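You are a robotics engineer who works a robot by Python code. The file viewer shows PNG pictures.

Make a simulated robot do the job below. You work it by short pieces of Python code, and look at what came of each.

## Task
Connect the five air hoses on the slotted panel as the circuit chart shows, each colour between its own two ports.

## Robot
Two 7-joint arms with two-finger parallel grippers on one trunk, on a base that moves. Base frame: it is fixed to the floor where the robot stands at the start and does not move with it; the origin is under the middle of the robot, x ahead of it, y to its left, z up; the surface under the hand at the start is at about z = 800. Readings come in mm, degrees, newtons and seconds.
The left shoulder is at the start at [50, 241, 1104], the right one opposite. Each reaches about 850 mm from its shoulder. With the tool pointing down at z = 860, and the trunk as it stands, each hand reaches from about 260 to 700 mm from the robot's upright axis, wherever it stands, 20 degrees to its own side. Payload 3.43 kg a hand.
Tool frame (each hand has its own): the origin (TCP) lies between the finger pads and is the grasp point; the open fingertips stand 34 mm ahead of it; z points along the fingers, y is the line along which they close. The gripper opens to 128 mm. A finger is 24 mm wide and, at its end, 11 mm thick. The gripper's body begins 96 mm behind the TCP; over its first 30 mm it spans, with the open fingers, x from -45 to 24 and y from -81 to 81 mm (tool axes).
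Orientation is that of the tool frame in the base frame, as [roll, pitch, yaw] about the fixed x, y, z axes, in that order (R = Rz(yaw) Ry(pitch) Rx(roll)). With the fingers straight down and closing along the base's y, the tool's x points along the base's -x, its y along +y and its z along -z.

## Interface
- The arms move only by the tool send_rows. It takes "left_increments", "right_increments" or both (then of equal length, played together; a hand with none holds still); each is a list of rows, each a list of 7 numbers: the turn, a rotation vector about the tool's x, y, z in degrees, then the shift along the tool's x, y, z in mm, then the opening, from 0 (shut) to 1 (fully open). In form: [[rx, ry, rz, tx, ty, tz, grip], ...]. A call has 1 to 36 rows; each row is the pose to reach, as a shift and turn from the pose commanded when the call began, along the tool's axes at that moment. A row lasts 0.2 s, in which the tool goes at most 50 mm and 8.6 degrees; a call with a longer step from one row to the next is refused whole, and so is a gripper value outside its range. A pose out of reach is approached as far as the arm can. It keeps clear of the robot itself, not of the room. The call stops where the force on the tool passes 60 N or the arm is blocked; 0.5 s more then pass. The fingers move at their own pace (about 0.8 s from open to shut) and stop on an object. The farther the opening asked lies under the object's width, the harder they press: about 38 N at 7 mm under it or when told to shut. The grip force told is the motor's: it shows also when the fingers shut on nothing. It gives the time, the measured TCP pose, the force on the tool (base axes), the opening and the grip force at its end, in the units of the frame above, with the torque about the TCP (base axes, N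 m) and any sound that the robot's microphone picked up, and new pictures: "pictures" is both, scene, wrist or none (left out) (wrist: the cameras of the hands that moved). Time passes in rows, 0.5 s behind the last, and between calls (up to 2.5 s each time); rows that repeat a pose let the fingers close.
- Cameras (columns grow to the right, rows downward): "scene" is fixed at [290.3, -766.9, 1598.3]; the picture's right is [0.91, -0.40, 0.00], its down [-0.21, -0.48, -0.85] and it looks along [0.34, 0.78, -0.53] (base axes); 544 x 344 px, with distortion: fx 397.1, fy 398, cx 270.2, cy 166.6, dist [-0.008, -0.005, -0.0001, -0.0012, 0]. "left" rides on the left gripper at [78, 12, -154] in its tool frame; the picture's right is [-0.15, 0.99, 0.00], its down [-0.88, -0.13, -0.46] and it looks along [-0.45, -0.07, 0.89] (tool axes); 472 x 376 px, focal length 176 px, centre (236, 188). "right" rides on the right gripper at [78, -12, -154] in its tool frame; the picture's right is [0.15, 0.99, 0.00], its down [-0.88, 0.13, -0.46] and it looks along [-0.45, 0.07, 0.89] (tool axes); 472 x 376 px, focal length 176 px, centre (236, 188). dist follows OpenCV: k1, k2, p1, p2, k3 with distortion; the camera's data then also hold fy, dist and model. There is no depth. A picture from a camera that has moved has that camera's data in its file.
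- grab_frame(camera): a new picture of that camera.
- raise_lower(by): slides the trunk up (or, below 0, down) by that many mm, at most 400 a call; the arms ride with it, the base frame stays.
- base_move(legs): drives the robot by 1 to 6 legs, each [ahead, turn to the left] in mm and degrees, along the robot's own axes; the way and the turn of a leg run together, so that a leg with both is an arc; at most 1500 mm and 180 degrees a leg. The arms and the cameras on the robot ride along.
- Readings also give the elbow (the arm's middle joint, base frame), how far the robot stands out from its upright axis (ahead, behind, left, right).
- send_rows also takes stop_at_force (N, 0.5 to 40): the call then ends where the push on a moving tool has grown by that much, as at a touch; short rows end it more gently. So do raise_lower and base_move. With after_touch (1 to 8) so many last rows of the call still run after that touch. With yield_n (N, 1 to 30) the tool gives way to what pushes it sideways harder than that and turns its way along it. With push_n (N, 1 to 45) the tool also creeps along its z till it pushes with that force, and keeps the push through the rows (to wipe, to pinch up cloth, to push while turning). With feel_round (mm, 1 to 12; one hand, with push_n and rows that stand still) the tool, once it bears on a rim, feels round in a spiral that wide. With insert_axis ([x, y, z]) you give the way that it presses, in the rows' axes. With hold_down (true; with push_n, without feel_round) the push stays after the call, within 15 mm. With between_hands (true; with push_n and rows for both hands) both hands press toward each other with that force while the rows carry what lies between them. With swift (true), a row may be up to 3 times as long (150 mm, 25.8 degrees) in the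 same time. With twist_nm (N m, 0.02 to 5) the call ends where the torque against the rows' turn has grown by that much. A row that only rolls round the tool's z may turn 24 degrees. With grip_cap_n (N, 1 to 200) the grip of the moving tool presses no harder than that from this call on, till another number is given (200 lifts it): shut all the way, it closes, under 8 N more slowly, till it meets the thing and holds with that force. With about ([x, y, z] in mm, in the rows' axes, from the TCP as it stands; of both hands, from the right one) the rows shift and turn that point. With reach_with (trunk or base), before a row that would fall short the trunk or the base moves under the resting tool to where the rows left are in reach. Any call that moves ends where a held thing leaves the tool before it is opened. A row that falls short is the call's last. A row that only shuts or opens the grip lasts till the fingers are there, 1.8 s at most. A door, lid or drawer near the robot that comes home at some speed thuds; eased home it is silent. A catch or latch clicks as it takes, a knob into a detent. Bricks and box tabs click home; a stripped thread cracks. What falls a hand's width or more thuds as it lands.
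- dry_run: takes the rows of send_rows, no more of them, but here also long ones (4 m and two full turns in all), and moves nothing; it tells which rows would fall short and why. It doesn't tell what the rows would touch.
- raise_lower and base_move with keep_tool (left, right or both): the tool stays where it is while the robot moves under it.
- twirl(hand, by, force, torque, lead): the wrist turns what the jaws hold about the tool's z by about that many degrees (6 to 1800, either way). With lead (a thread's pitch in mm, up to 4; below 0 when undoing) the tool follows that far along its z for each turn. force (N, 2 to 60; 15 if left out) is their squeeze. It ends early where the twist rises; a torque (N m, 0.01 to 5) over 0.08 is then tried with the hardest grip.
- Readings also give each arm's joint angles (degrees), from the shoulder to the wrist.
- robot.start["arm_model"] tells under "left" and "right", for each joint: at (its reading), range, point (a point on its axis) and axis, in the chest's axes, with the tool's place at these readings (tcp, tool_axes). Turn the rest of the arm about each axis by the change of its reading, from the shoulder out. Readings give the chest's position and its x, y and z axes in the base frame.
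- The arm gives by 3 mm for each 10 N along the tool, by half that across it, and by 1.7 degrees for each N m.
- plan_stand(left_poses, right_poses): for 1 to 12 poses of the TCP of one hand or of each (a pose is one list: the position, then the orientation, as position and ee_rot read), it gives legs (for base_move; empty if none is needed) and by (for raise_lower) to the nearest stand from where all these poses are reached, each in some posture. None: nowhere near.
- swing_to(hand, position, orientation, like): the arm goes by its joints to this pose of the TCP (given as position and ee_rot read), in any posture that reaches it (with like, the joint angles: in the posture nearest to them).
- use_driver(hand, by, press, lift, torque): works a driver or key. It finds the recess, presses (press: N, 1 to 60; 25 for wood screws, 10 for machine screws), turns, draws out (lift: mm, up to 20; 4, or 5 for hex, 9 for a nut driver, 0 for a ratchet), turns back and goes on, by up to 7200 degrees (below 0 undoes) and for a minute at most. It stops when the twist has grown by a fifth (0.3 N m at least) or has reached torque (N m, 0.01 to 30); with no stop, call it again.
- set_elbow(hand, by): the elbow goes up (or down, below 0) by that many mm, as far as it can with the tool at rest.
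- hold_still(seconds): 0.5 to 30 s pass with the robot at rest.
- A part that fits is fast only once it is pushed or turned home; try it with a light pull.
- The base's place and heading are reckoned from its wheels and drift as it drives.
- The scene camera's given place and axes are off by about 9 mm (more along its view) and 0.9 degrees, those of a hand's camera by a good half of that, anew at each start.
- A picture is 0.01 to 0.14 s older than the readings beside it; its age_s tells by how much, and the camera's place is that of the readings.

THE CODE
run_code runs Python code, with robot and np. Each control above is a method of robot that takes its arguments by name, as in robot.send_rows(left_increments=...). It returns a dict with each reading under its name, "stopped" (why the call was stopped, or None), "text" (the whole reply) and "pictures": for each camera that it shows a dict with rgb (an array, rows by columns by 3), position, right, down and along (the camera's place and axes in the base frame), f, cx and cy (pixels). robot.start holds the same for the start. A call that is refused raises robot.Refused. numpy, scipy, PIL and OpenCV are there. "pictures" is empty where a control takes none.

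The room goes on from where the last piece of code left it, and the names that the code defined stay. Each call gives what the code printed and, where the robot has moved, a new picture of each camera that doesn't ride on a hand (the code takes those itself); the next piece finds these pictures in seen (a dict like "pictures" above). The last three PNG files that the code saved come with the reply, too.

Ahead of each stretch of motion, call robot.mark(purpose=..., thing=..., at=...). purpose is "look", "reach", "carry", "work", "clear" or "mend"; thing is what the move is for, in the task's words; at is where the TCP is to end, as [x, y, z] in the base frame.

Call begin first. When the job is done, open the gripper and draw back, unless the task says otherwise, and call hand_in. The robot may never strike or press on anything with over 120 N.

Request:
begin()

```text
The code runs in /workdir/runs/start0.
time: 0.0
left_position: [396.7, 390.7, 1000.2]
left_ee_rot: [180.0, 0.0, -180.0]
left_contact_force: [-0.2, -0.8, -0.4]
left_torque: [-0.02, 0.02, 0.0]
left_opening: 127.9
left_gripper_force: 0.2
left_joint angles: [-20.9, 117.9, 28.2, 105.7, 116.2, -87.4, 27.0]
left_elbow: [118.3, 507.7, 1246.8]
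right_position: [364.6, -75.0, 999.7]
right_ee_rot: [180.0, 0.0, -180.0]
right_contact_force: [0.2, 0.2, 0.0]
right_torque: [0.04, 0.04, -0.03]
right_opening: 128.0
right_gripper_force: 0.0
right_joint angles: [101.8, 26.9, -77.8, 110.5, -73.7, 102.4, -93.5]
right_elbow: [327.3, -363.0, 1166.8]
trunk travel left (down, up): [-275.0, 126.0]
robot x, y, heading: [-1.5, 4.1, -0.2]
stands out: [443.0, 280.0, 583.0, 425.0]
chest position: [-0.1, -0.1, 1103.6]
chest axes: [[1.0, 0.0, 0.0], [0.0, 1.0, 0.0], [0.0, 0.0, 1.0]]
at 0 s; pictures: scene
```

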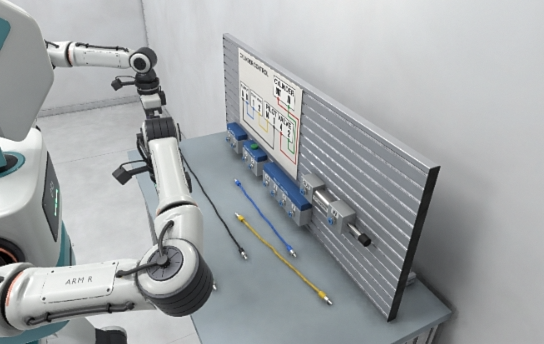

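```python
from PIL import Image
import cv2, json
print(robot.start.keys())
for k,v in robot.start.items():
    if k not in ('pictures','text'): print(k, v)
P={}
for c in ['scene','left','right']:
    r=robot.grab_frame(camera=c)
    p=r['pictures'][c]; P[c]=p
    print(c,{k:v for k,v in p.items() if k!='rgb'})
    Image.fromarray(p['rgb']).resize((p['rgb'].shape[1]*3,p['rgb'].shape[0]*3),Image.LANCZOS).save(c+'.png')
```

```text
dict_keys(['stopped', 'text', 'time', 'left_position', 'left_ee_rot', 'left_contact_force', 'left_torque', 'left_opening', 'left_gripper_force', 'left_joint angles', 'left_elbow', 'right_position', 'right_ee_rot', 'right_contact_force', 'right_torque', 'right_opening', 'right_gripper_force', 'right_joint angles', 'right_elbow', 'trunk travel left (down, up)', 'robot x, y, heading', 'stands out', 'chest position', 'chest axes', 'pictures', 'arm_model'])
stopped None
time 0.0
left_position [396.7, 390.7, 1000.2]
left_ee_rot [180.0, 0.0, -180.0]
left_contact_force [-0.2, -0.8, -0.4]
left_torque [-0.02, 0.02, 0.0]
left_opening 127.9
left_gripper_force 0.2
left_joint angles [-20.9, 117.9, 28.2, 105.7, 116.2, -87.4, 27.0]
left_elbow [118.3, 507.7, 1246.8]
right_position [364.6, -75.0, 999.7]
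right_ee_rot [180.0, 0.0, -180.0]
right_contact_force [0.2, 0.2, 0.0]
right_torque [0.04, 0.04, -0.03]
right_opening 128.0
right_gripper_force 0.0
right_joint angles [101.8, 26.9, -77.8, 110.5, -73.7, 102.4, -93.5]
right_elbow [327.3, -363.0, 1166.8]
trunk travel left (down, up) [-275.0, 126.0]
robot x, y, heading [-1.5, 4.1, -0.2]
stands out [443.0, 280.0, 583.0, 425.0]
chest position [-0.1, -0.1, 1103.6]
chest axes [[1.0, 0.0, 0.0], [0.0, 1.0, 0.0], [0.0, 0.0, 1.0]]
arm_model {'left': {'at': [-20.89, 117.88, 28.22, 105.7, 116.19, -87.39, 26.97], 'range': [[-66.0, 170.0], [-23.0, 147.0], [-147.0, 147.0], [2.0, 144.0], [-164.0, 164.0], [-115.0, 115.0], [-172.0, 172.0]], 'point': [[50.0, 176.8, 0.0], [50.0, 241.2, 0.0], [65.5, 323.4, 40.6], [121.1, 510.7, 137.0], [215.1, 483.2, 141.5], [396.9, 390.9, 132.4], [396.9, 390.9, 77.4]], 'axis': [[0.0, -1.0, 0.0], [0.9343, 0.0, -0.3566], [-0.1668, -0.8839, -0.4369], [0.1641, 0.4121, -0.8962], [-0.8908, 0.4521, 0.0448], [-0.4526, -0.8917, -0.0004], [-0.0008, 0.0, 1.0]], 'slides': [False, False, False, False, False, False, False], 'tcp': [397.1, 390.9, -103.6], 'tool_axes': [[-1.0, -0.001, -0.0008], [-0.001, 1.0, 0.0], [0.0008, 0.0, -1.0]]}, 'right': {'at': [101.79, 26.92, -77.81, 110.5, -73.65, 102.37, -93.48], 'range': [[-66.0, 170.0], [-23.0, 147.0], [-147.0, 147.0], [2.0, 144.0], [-164.0, 164.0], [-115.0, 115.0], [-172.0, 172.0]], 'point': [[50.0, -176.7, 0.0], [50.0, -241.1, 0.0], [131.2, -283.3, 16.9], [328.4, -364.1, 62.4], [353.2, -272.9, 88.5], [365.4, -74.0, 132.2], [365.4, -74.0, 77.2]], 'axis': [[0.0, -1.0, 0.0], [0.2043, 0.0, -0.9789], [0.8728, -0.4528, 0.1821], [-0.2933, -0.1883, 0.9373], [0.0597, 0.9749, 0.2145], [-0.9981, 0.061, 0.0002], [-0.0002, 0.0003, -1.0]], 'slides': [False, False, False, False, False, False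, False], 'tcp': [365.3, -73.9, -103.8], 'tool_axes': [[-1.0, 0.0003, 0.0002], [0.0003, 1.0, 0.0003], [-0.0002, 0.0003, -1.0]]}}
scene {'position': array([ 290.3, -766.9, 1598.3]), 'right': array([ 0.9144, -0.4048,  0.    ]), 'down': array([-0.2135, -0.4821, -0.8497]), 'along': array([ 0.344 ,  0.7769, -0.5273]), 'f': 397.1, 'cx': 270.2, 'cy': 166.6, 'fy': 398.0, 'dist': array([-0.008 , -0.005 , -0.0001, -0.0012,  0.    ]), 'model': 'radial', 'age_s': 0.032}
left {'position': array([ 318.8,  402.6, 1153.4]), 'right': array([ 1.449e-01,  9.895e-01, -3.000e-04]), 'down': array([ 0.8808, -0.1288,  0.4555]), 'along': array([ 0.4507, -0.0663, -0.8902]), 'f': 176.1, 'cx': 236.0, 'cy': 188.0, 'age_s': 0.033}
right {'position': array([ 287.4,  -84.9, 1155.3]), 'right': array([-0.1464,  0.9893, -0.0012]), 'down': array([0.8799, 0.1307, 0.4568]), 'along': array([ 0.452 ,  0.0658, -0.8896]), 'f': 176.1, 'cx': 236.0, 'cy': 188.0, 'age_s': 0.025}
at 0 s; pictures: scene.png, left.png, right.png
```

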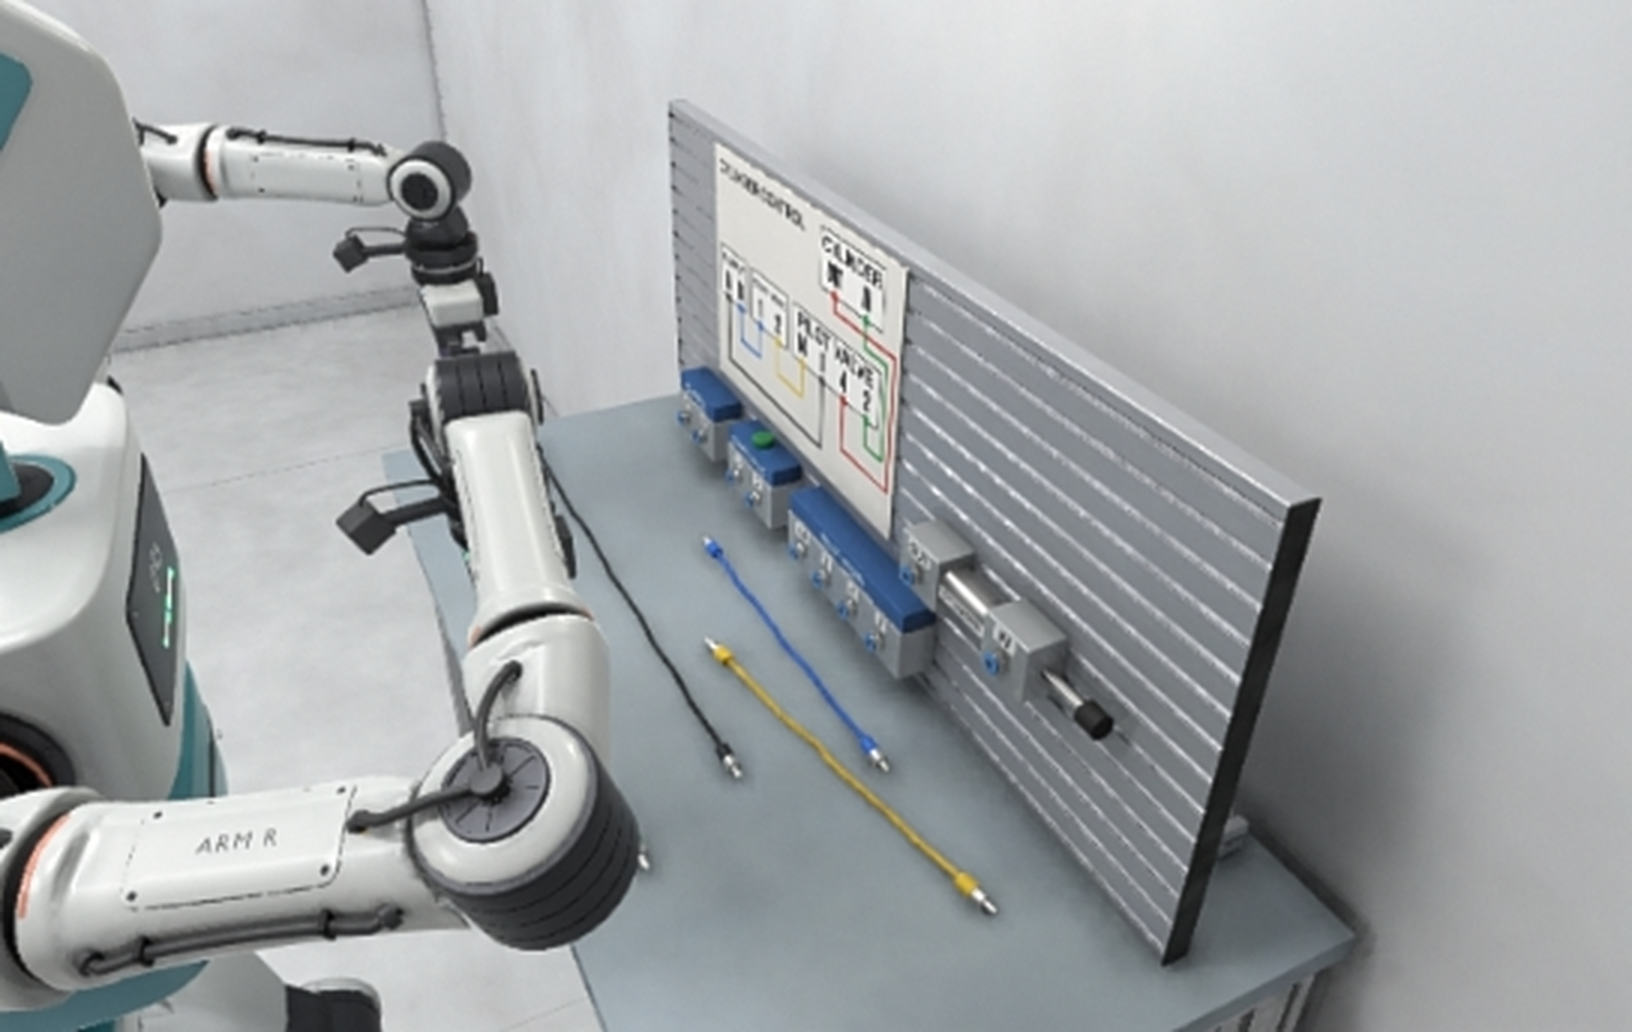

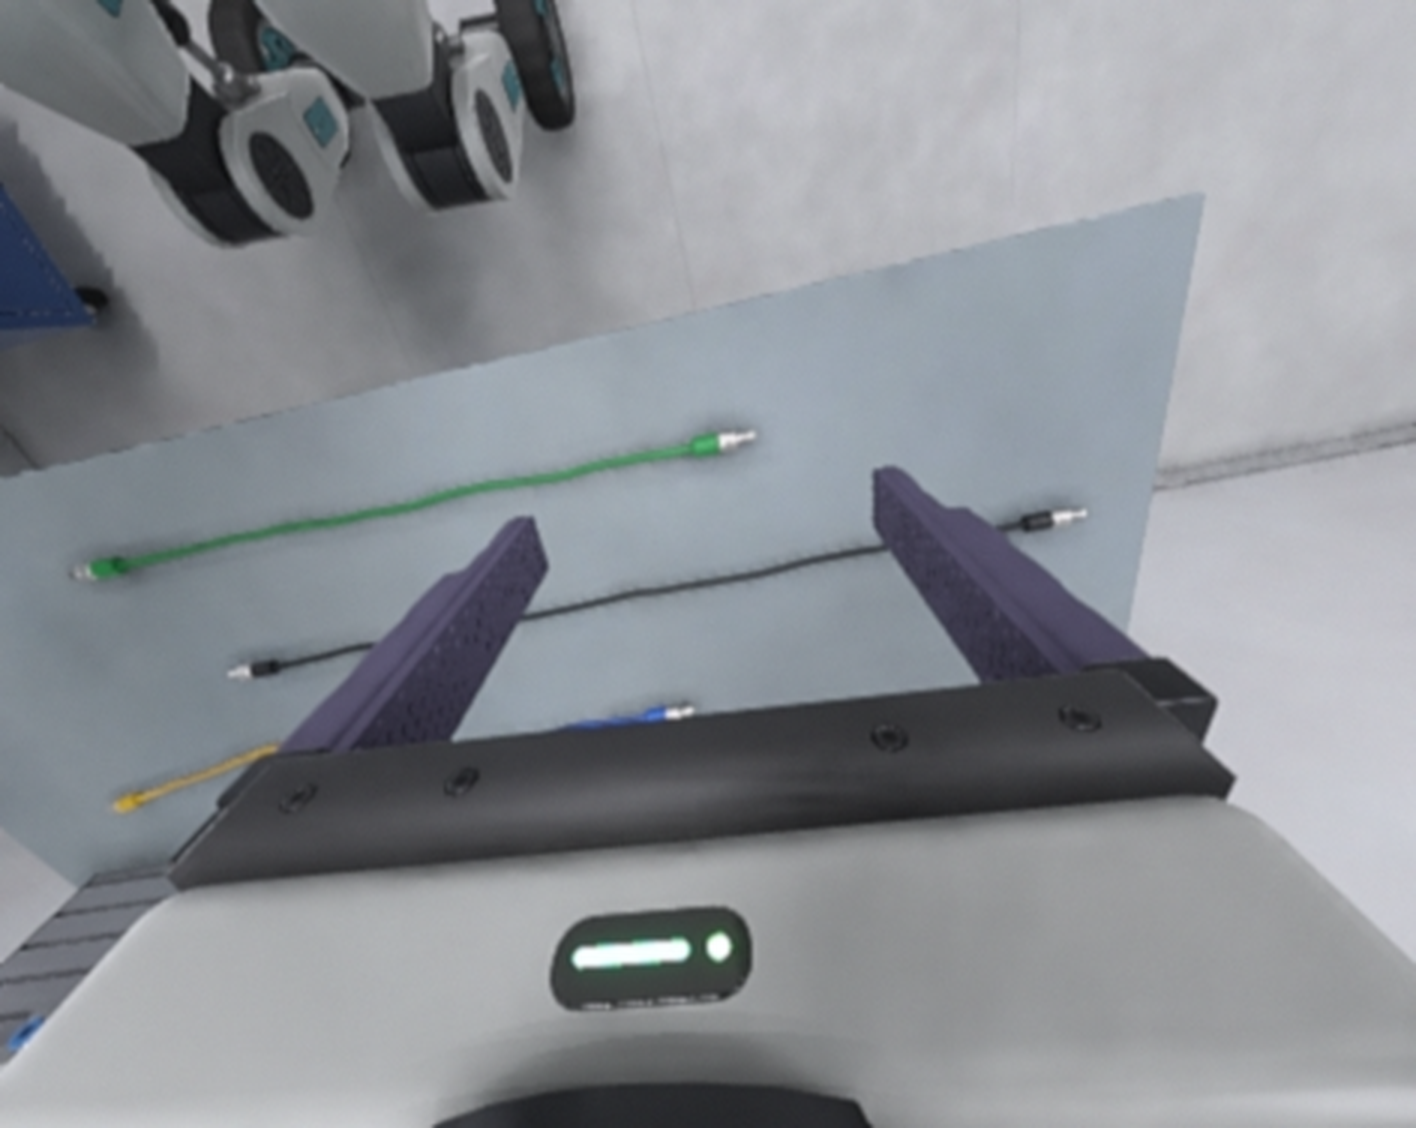

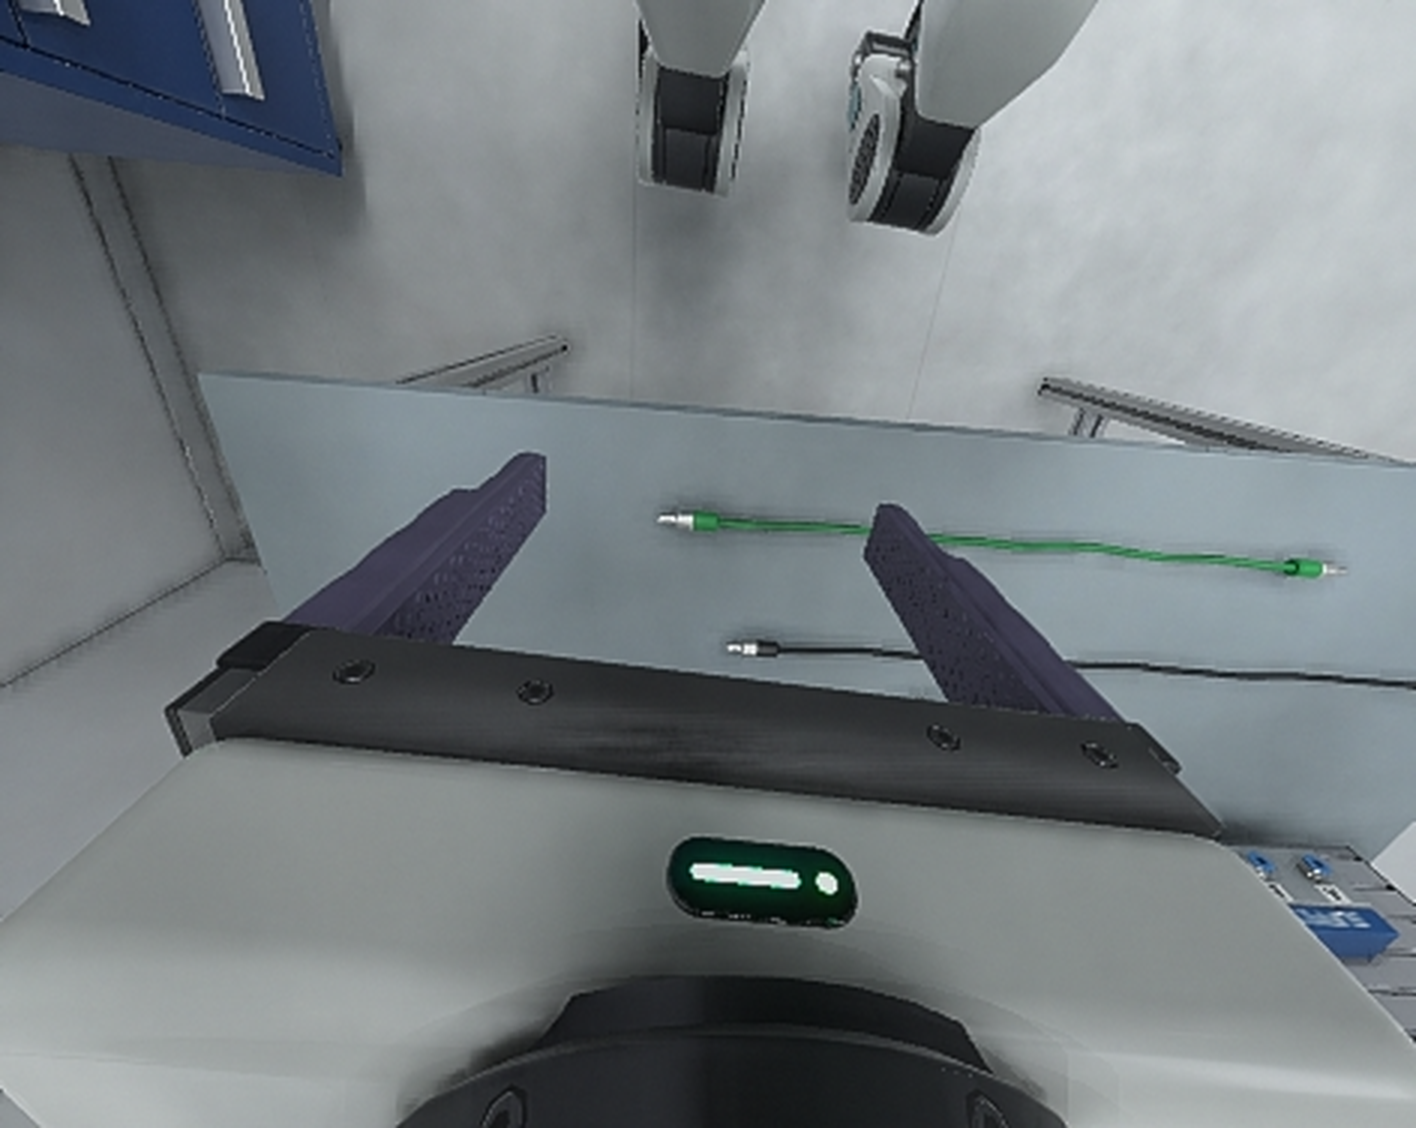

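```python
from scipy.spatial.transform import Rotation as Rot
def grab(c,n=1):
    ps=[robot.grab_frame(camera=c)['pictures'][c] for _ in range(n)]
    p=dict(ps[-1]); p['rgb']=np.mean([q['rgb'].astype(float) for q in ps],0).round().astype(np.uint8)
    return p
def ray(p,u,v):
    fy=p.get('fy',p['f'])
    if 'dist' in p and p['dist'] is not None:
        K=np.array([[p['f'],0,p['cx']],[0,fy,p['cy']],[0,0,1.]])
        x,y=cv2.undistortPoints(np.array([[[u,v]]],float),K,np.array(p['dist'],float))[0,0]
    else:
        x=(u-p['cx'])/p['f']; y=(v-p['cy'])/fy
    d=np.array(p['right'])*x+np.array(p['down'])*y+np.array(p['along'])
    return np.array(p['position'],float), d/np.linalg.norm(d)
def onplane(p,u,v,val,ax=2):
    o,d=ray(p,u,v); return o+d*(val-o[ax])/d[ax]
def proj(p,X):
    X=np.array(X,float)-p['position']
    x=X@p['right']/(X@p['along']); y=X@p['down']/(X@p['along'])
    if 'dist' in p and p['dist'] is not None:
        k1,k2,p1,p2,k3=p['dist']; r2=x*x+y*y; s=1+k1*r2+k2*r2*r2+k3*r2**3
        x,y=x*s+2*p1*x*y+p2*(r2+2*x*x), y*s+p1*(r2+2*y*y)+2*p2*x*y
    return np.array([p['cx']+p['f']*x, p['cy']+p.get('fy',p['f'])*y])
def tri(obs):
    A=np.zeros((3,3)); b=np.zeros(3)
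    for p,u,v in obs:
        o,d=ray(p,u,v); M=np.eye(3)-np.outer(d,d); A+=M; b+=M@o
    X=np.linalg.solve(A,b)
    return X,[ (proj(p,X)-[u,v]).round(1) for p,u,v in obs]
from PIL import ImageDraw
def crop(p,box,s,name,grid=10,marks=()):
    x0,y0,x1,y1=[int(b) for b in box]
    im=Image.fromarray(p['rgb']).crop((x0,y0,x1,y1)).resize(((x1-x0)*s,(y1-y0)*s),Image.BICUBIC)
    d=ImageDraw.Draw(im)
    if grid:
        for x in range((x0//grid+1)*grid,x1,grid):
            X=(x-x0+0.5)*s; d.line([(X,0),(X,8)],fill=(255,0,0)); d.text((X+2,8),str(x),fill=(255,0,0))
        for y in range((y0//grid+1)*grid,y1,grid):
            Y=(y-y0+0.5)*s; d.line([(0,Y),(8,Y)],fill=(255,0,0)); d.text((10,Y-5),str(y),fill=(255,0,0))
    for m in marks:
        X=(m[0]-x0+0.5)*s; Y=(m[1]-y0+0.5)*s
        d.line([(X-6,Y),(X+6,Y)],fill=(255,0,255)); d.line([(X,Y-6),(X,Y+6)],fill=(255,0,255))
    if name: im.save(name)
    return im
S0=grab('scene',8); L0=grab('left',6); R0=grab('right',6)
crop(S0,(225,40,315,190),8,'a.png')
crop(S0,(215,115,385,255),8,'b.png')
crop(S0,(120,130,350,344),6,'c.png')
for n,p,u,v in [('green R',R0,234,173),('green L',L0,235,147.5),('green R',L0,35,189),('green L',R0,434,189),('black R',R0,255,216),('black L',L0,346,173),('blue L',L0,219,237),('yellow R',L0,42,267)]:
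    print(n,onplane(p,u,v,806).round(0))
for n,u,v in [('yellowR',322,294),('yellowL',240,217),('blueR',290,249),('blueL',237,182),('blackR',242,251),('green tip',215,286)]:
    print(n,onplane(S0,u,v,806).round(0))
print(onplane(S0,388,321,800),onplane(S0,308,226,800))
```

```text
green R [430. -69. 806.]
green L [405. 388. 806.]
green R [432. -66. 806.]
green L [402. 379. 806.]
black R [534.  -2. 806.]
black L [493. 613. 806.]
blue L [629. 313. 806.]
yellow R [ 667. -213.  806.]
yellowR [ 682. -203.  806.]
yellowL [599. 165. 806.]
blueR [679. -27. 806.]
blueL [657. 353. 806.]
blackR [552.  21. 806.]
green tip [445. -70. 806.]
[ 786.48603266 -330.75037187  800.        ] [777.49321823  46.23805384 800.        ]
at 0 s; pictures: a.png, b.png, c.png
```

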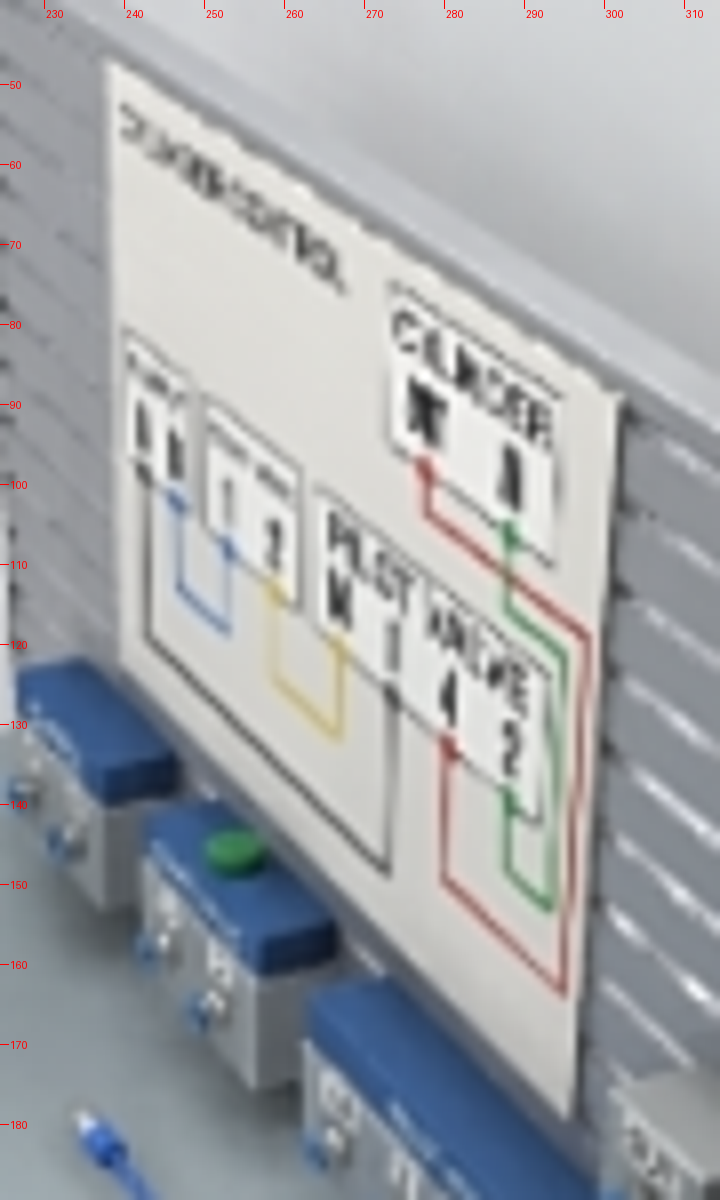

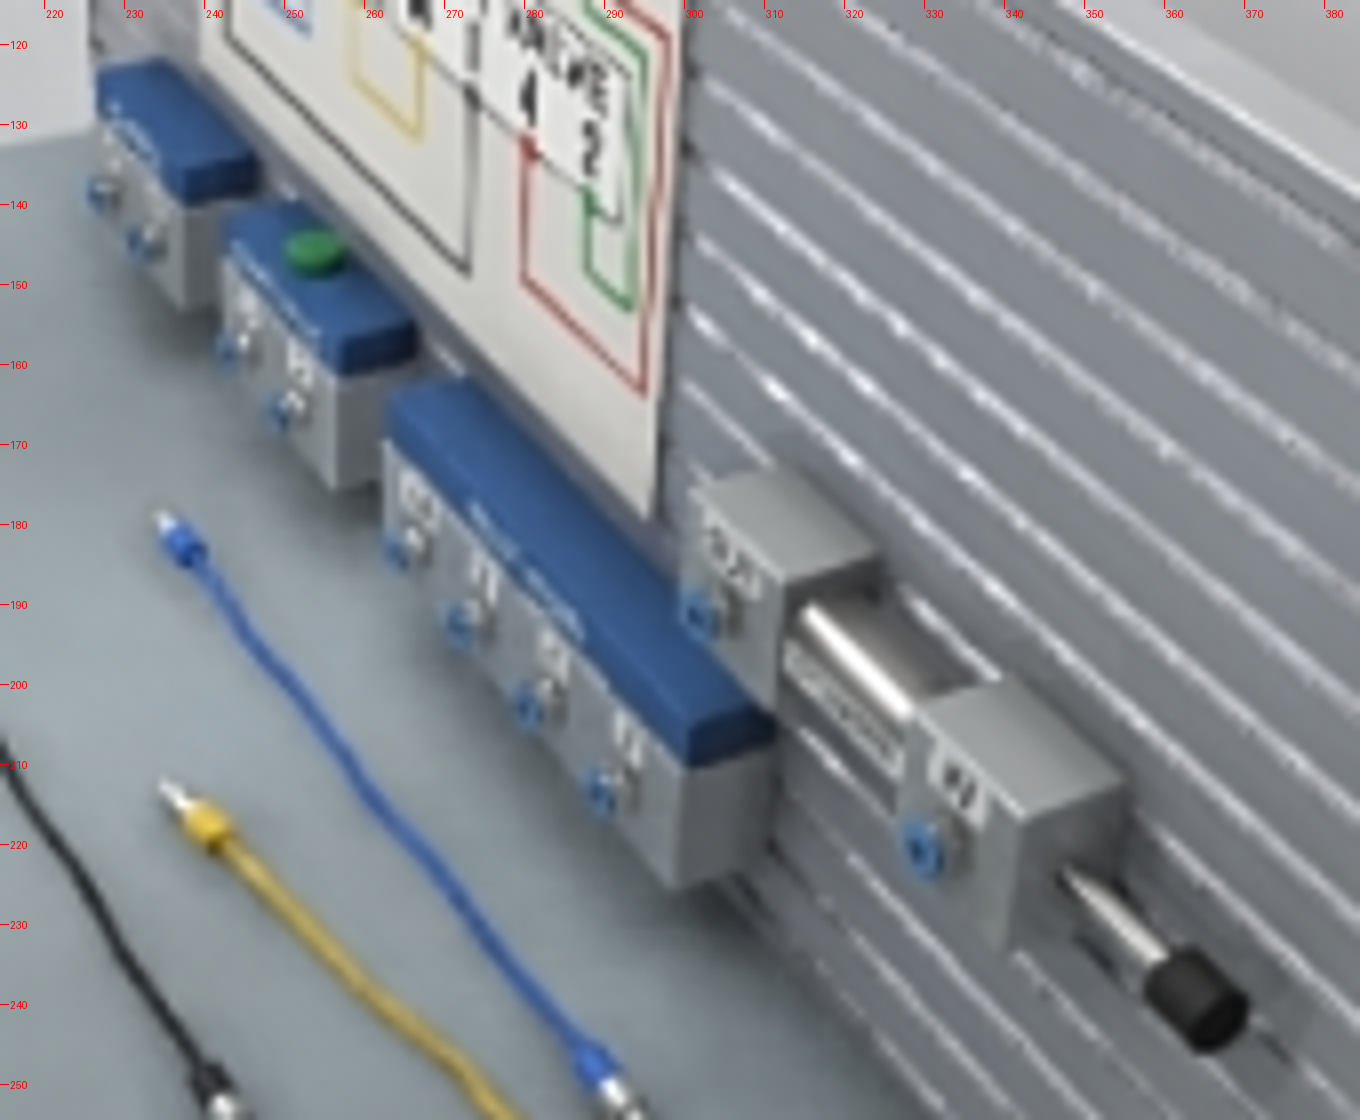

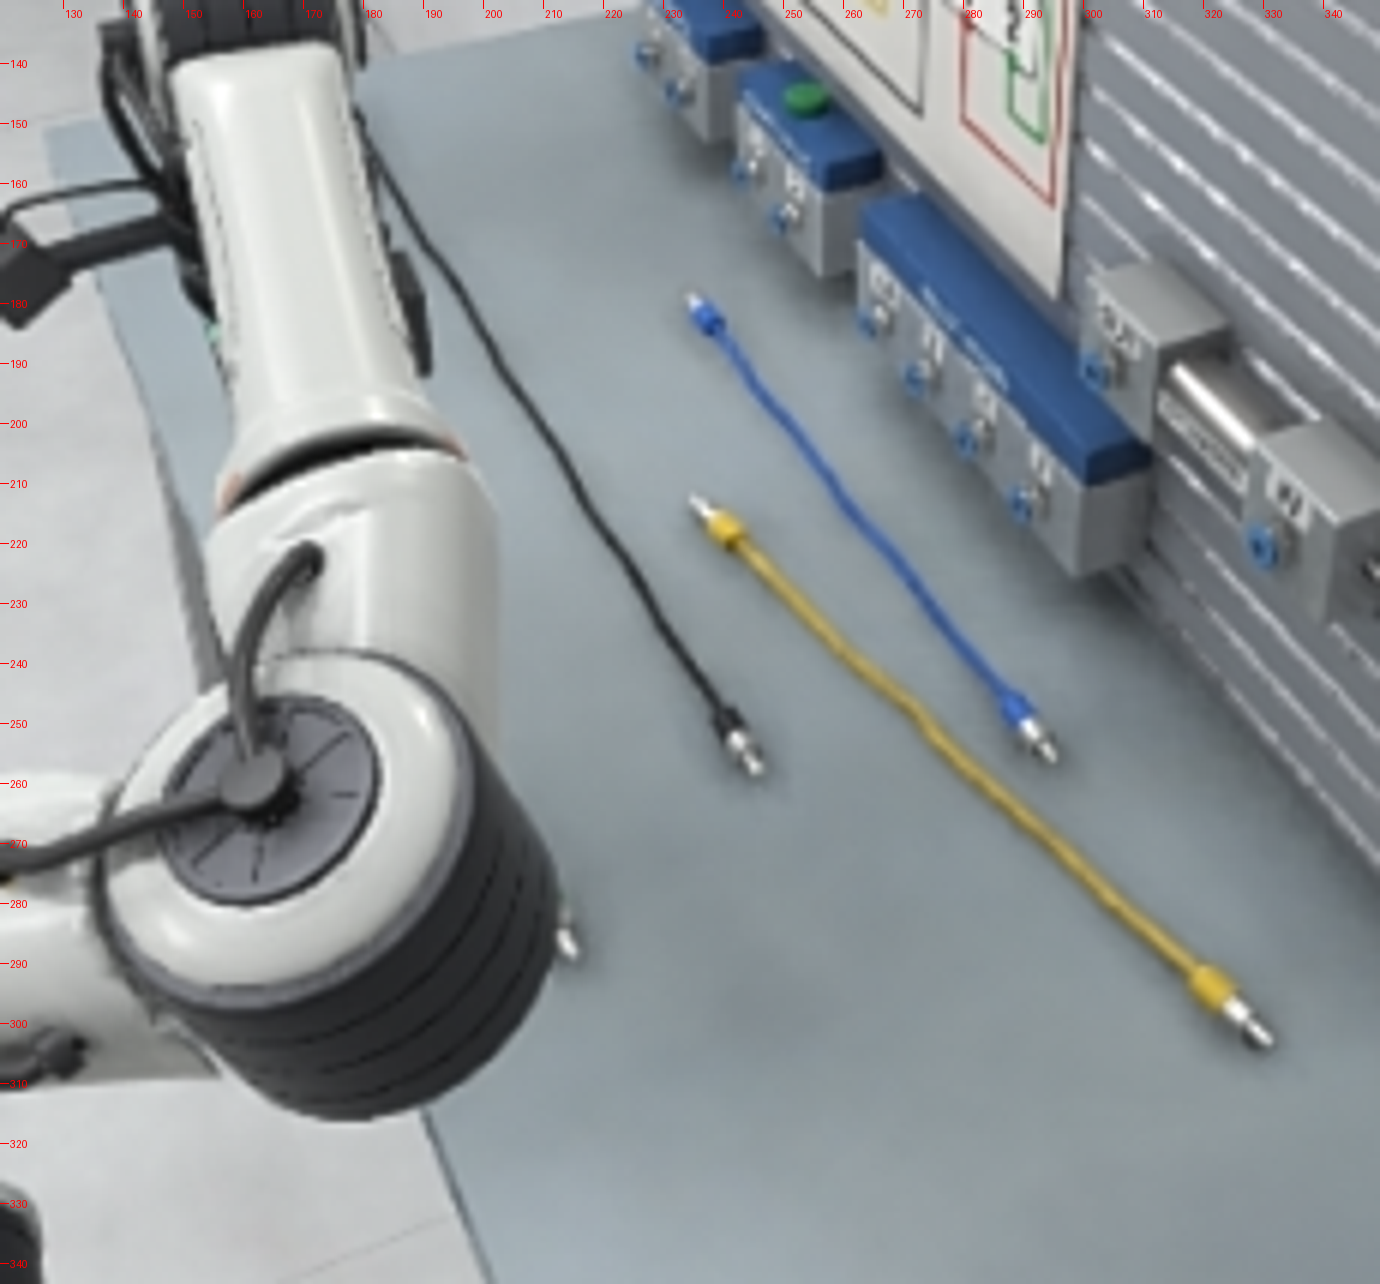

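```python
def projN(p,X):
    X=np.array(X,float)-p['position']
    z=X@p['along']
    x=X@p['right']/z; y=X@p['down']/z
    if 'dist' in p and p['dist'] is not None:
        k1,k2,p1,p2,k3=p['dist']; r2=x*x+y*y; s=1+k1*r2+k2*r2*r2+k3*r2**3
        x,y=x*s+2*p1*x*y+p2*(r2+2*x*x), y*s+p1*(r2+2*y*y)+2*p2*x*y
    u=p['cx']+p['f']*x; v=p['cy']+p.get('fy',p['f'])*y
    u=np.where(z>1,u,-1e4); v=np.where(z>1,v,-1e4)
    return u,v
def ortho(p,O,eu,ev,nu,nv,step):
    U,V=np.meshgrid(np.arange(nu)*step,np.arange(nv)*step)
    X=np.array(O)+U[...,None]*np.array(eu)+V[...,None]*np.array(ev)
    u,v=projN(p,X)
    return cv2.remap(p['rgb'],u.astype(np.float32),v.astype(np.float32),cv2.INTER_CUBIC)
def top(p,x1=1000,x0=250,y1=850,y0=-650,z=806,step=1.5,g=100):
    a=ortho(p,[x1,y1,z],[0,-1,0],[-1,0,0],int((y1-y0)/step),int((x1-x0)/step),step)
    im=Image.fromarray(a); d=ImageDraw.Draw(im)
    for y in range(int(np.ceil(y0/g)*g),int(y1),g):
        X=(y1-y)/step; d.line([(X,0),(X,10)],fill=(255,0,0)); d.text((X+2,10),str(y),fill=(255,0,0))
    for x in range(int(np.ceil(x0/g)*g),int(x1),g):
        Y=(x1-x)/step; d.line([(0,Y),(10,Y)],fill=(255,0,0)); d.text((12,Y-4),str(x),fill=(255,0,0))
    return im
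ims=[top(p) for p in (S0,L0,R0)]
W=Image.new('RGB',(ims[0].width,ims[0].height*3))
for i,im in enumerate(ims): W.paste(im,(0,i*im.height))
W.save('a.png')
Image.fromarray(ortho(S0,[778,700,1330],[0,-1,0],[0,0,-1],1400,750,0.75)).save('b.png')
```

```text
at 0 s; pictures: a.png, b.png
```

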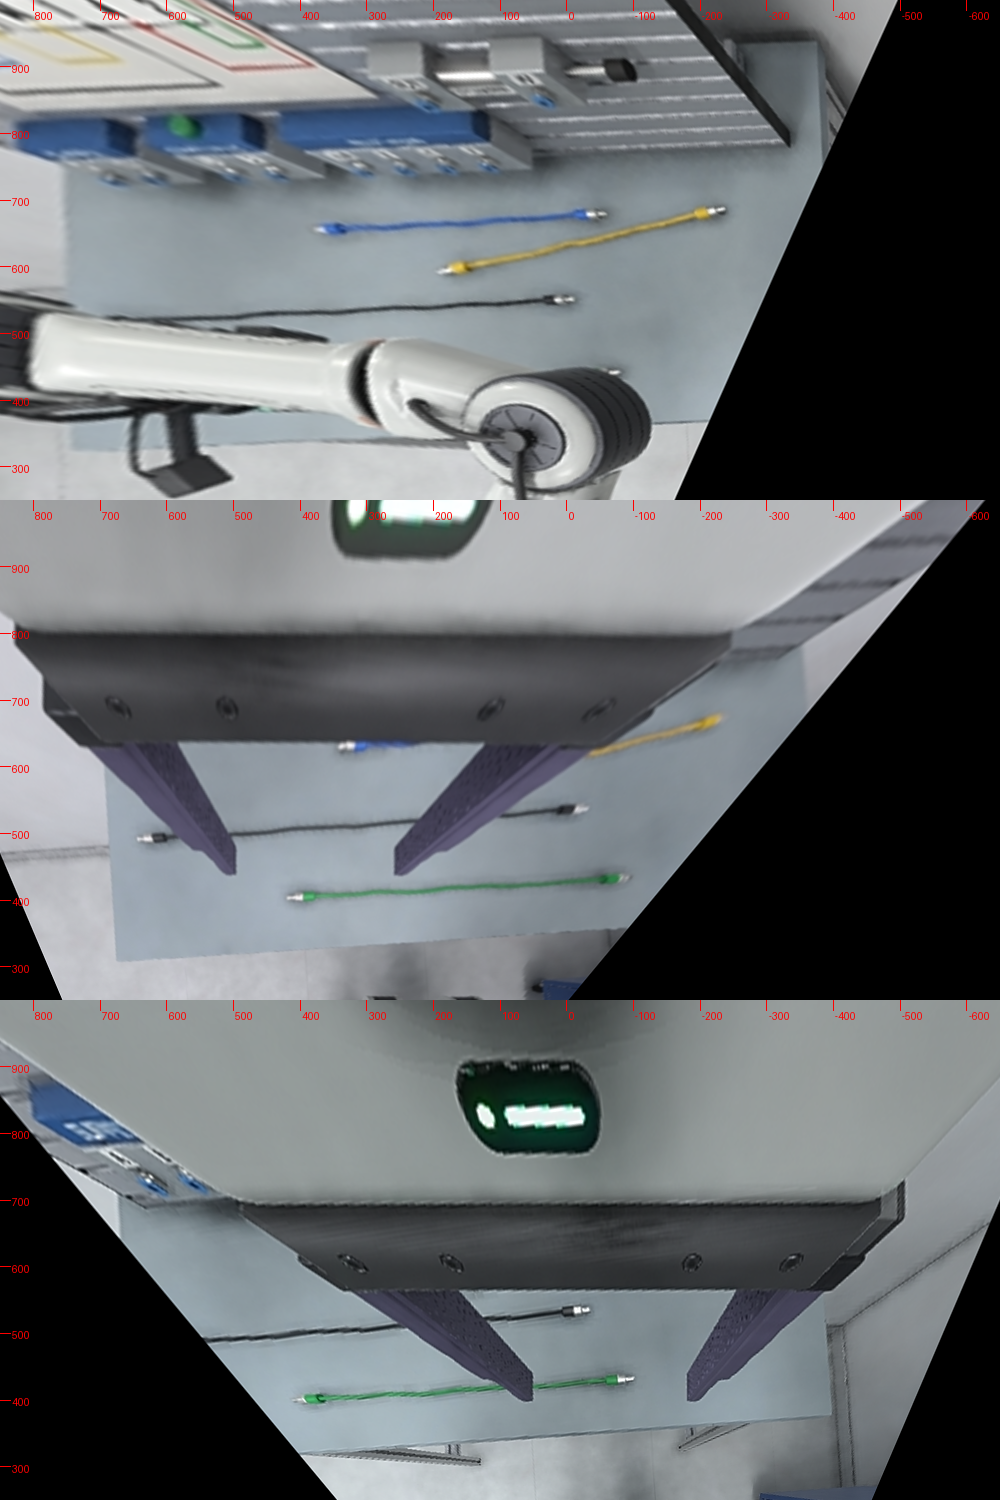

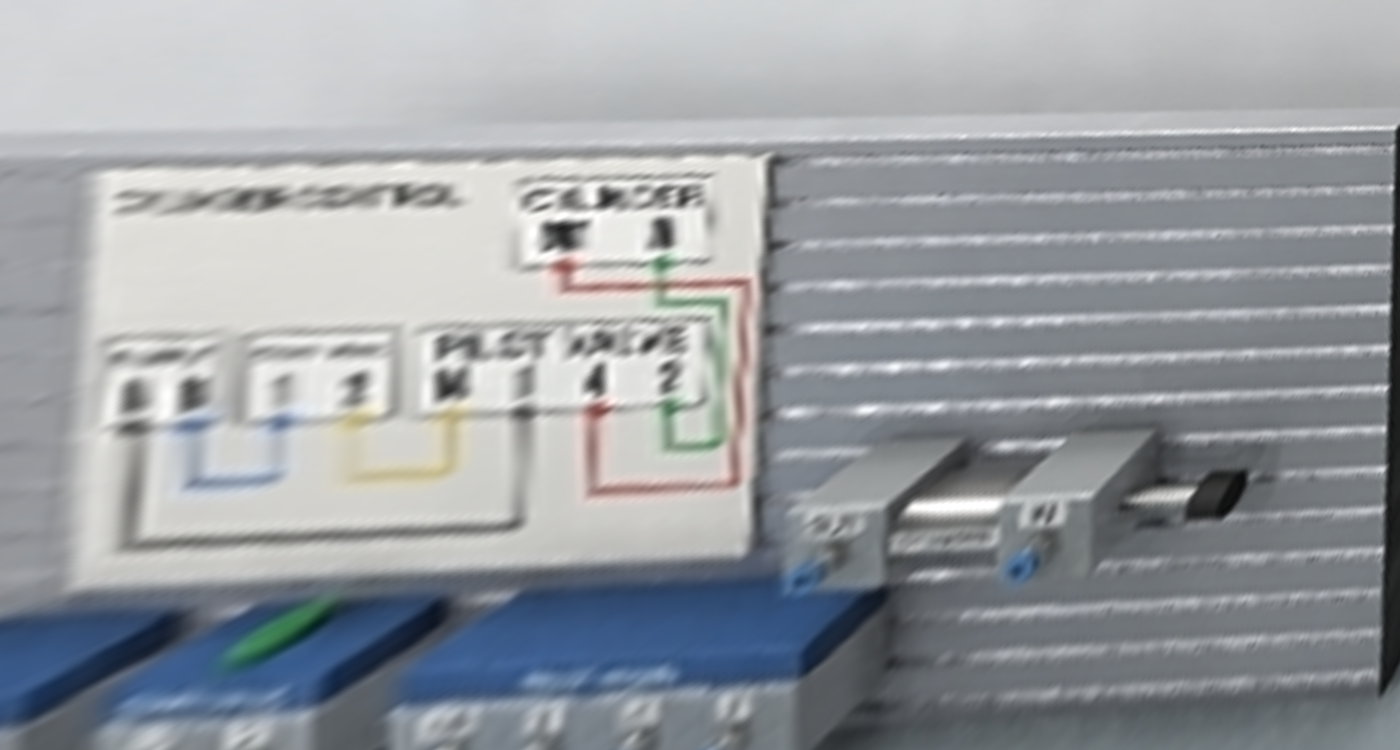

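```python
ims=[]
for p in (S0,L0,R0):
    a=p['rgb'].astype(float)
    red=np.clip((a[...,0]-np.maximum(a[...,1],a[...,2]))*8,0,255)
    g=a.mean(2)*0.4
    im=np.stack([np.clip(g+red,0,255),g,g],-1).astype(np.uint8)
    ims.append(Image.fromarray(im))
W=Image.new('RGB',(544+472,376*2)); W.paste(ims[0],(0,0)); W.paste(ims[1],(544,0)); W.paste(ims[2],(544,376))
W.resize((W.width*3//2,W.height*3//2)).save('a.png')
crop(R0,(380,240,472,376),8,'b.png')
crop(S0,(0,0,544,344),3,'c.png',grid=50)
```

```text
at 0 s; pictures: a.png, b.png, c.png
```

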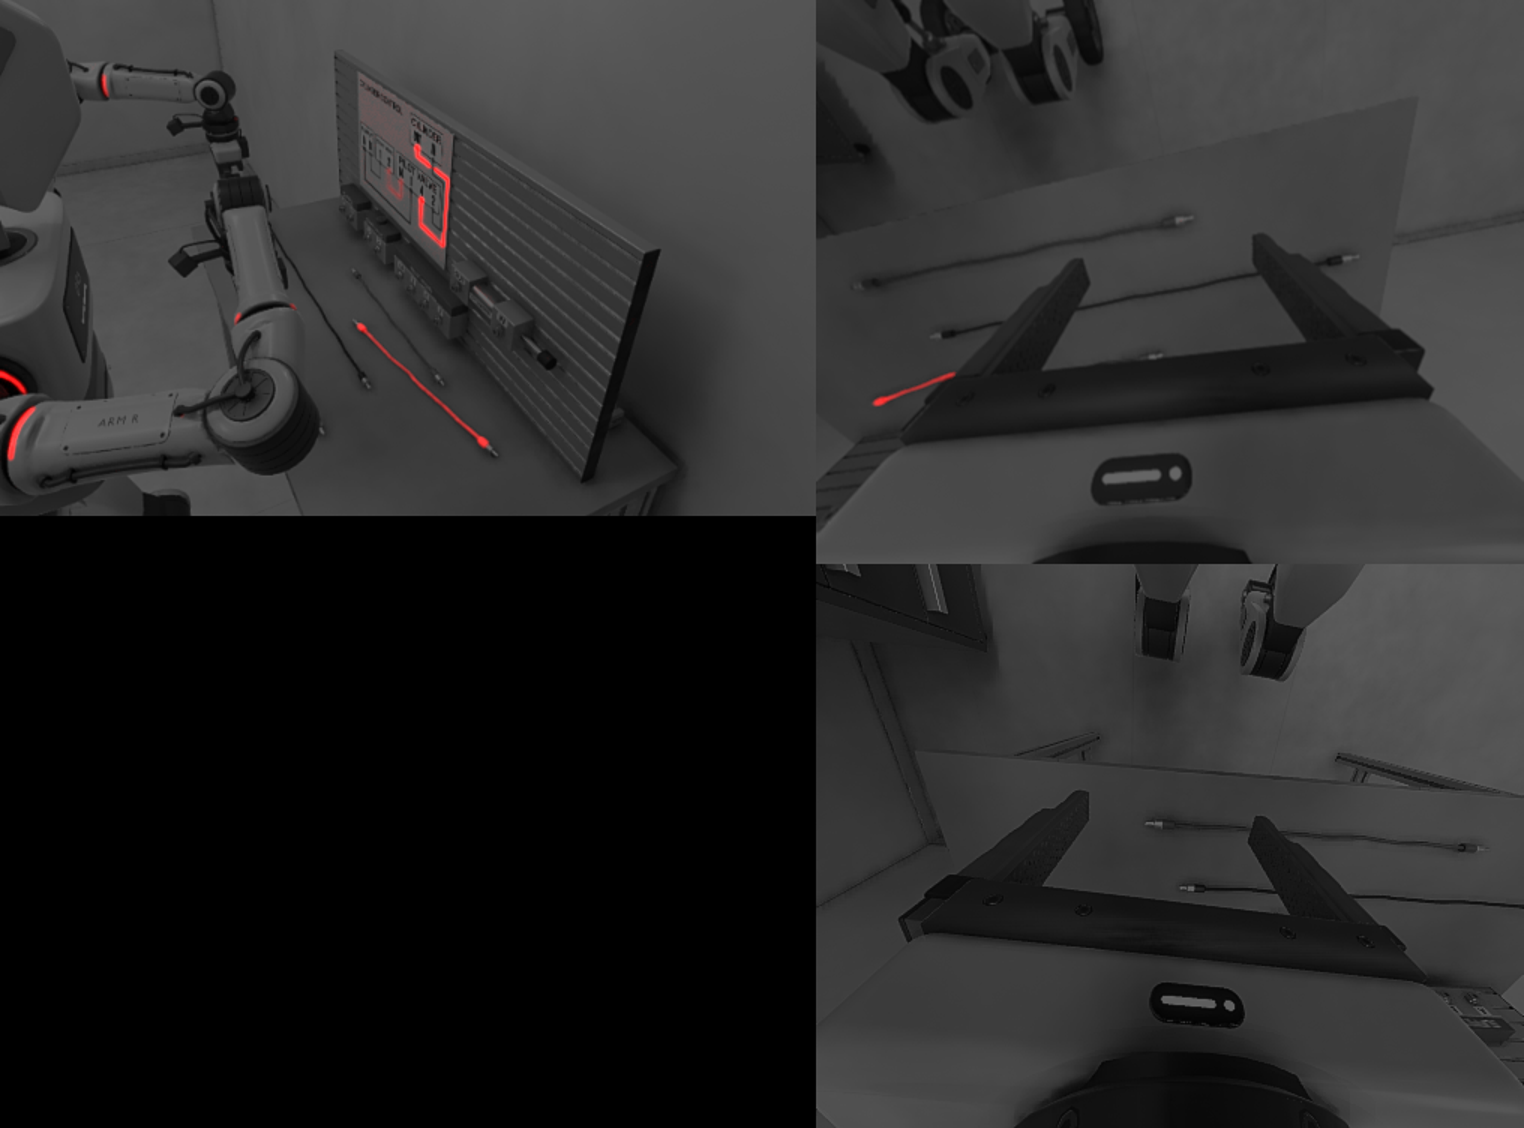

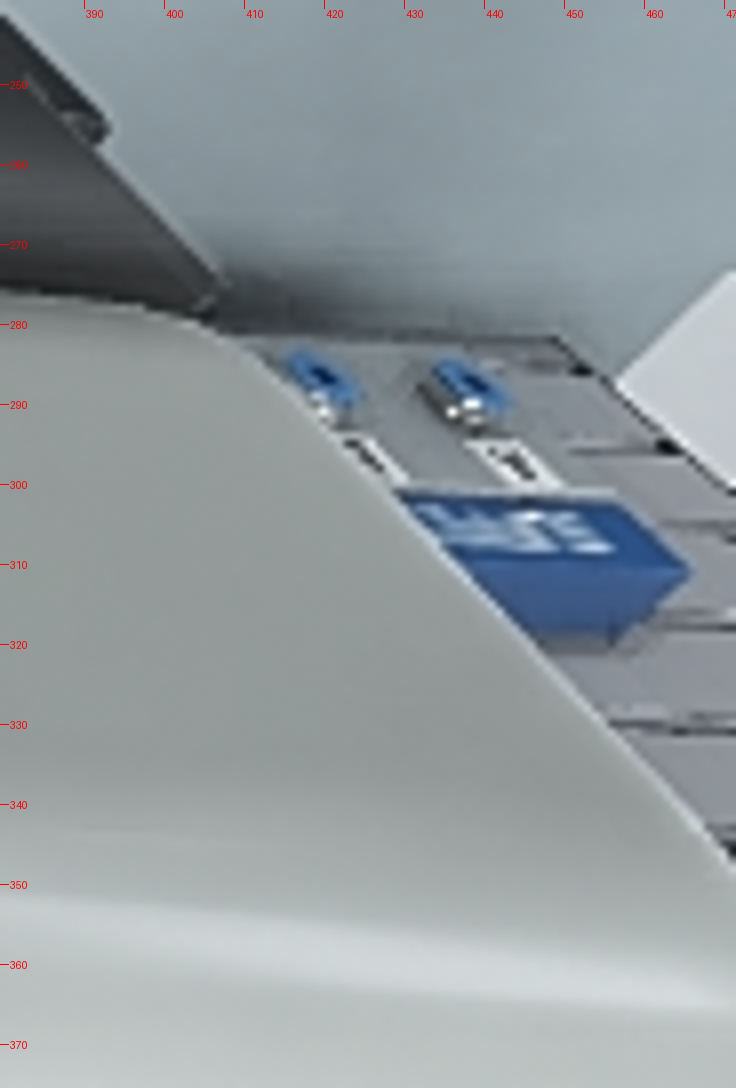

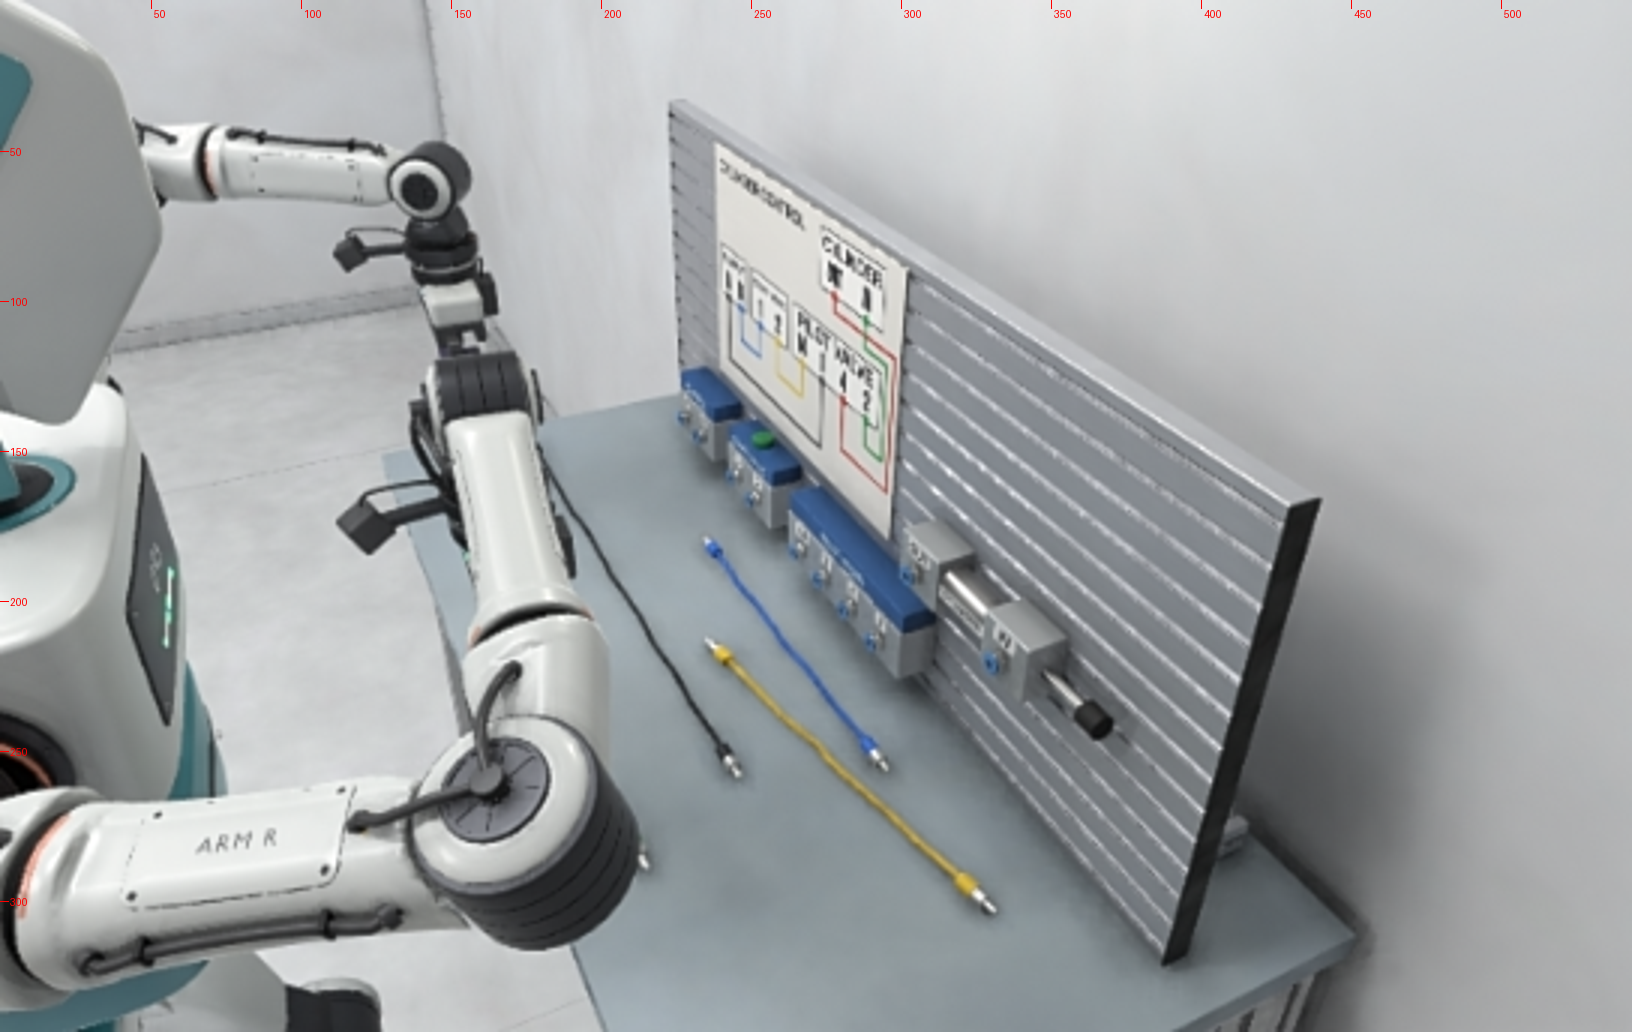

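```python
def Rm(e): return Rot.from_euler('xyz',e,degrees=True).as_matrix()
st=robot.start
for h,p in (('left',L0),('right',R0)):
    R=Rm(st[h+'_ee_rot']); t=np.array(st[h+'_position'])
    print(h,'cam in tool',(R.T@(p['position']-t)).round(1),(R.T@p['right']).round(4),(R.T@p['down']).round(4),(R.T@p['along']).round(4))
    pts=[[x,y,z] for x in(-12,12) for y in (-64,64,-75,75) for z in (34,)]+[[x,y,z] for x in(-12,12) for y in (-64,64) for z in (0,-34)]
    ms=[proj(p,t+R@np.array(q)) for q in pts]
    crop(p,(120,140,360,250),6,h+'.png',marks=ms)
r=robot.grab_frame(camera='left'); print(r.keys()); print(r['text'])
```

```text
left cam in tool [  77.9   11.9 -153.2] [-1.449e-01  9.895e-01  3.000e-04] [-0.8808 -0.1288 -0.4555] [-0.4507 -0.0663  0.8902]
right cam in tool [  77.2   -9.9 -155.6] [0.1464 0.9893 0.0012] [-0.8799  0.1307 -0.4568] [-0.452   0.0658  0.8896]
dict_keys(['stopped', 'text', 'taken', 'pictures'])
taken
at 0 s; pictures: left.png, right.png
```

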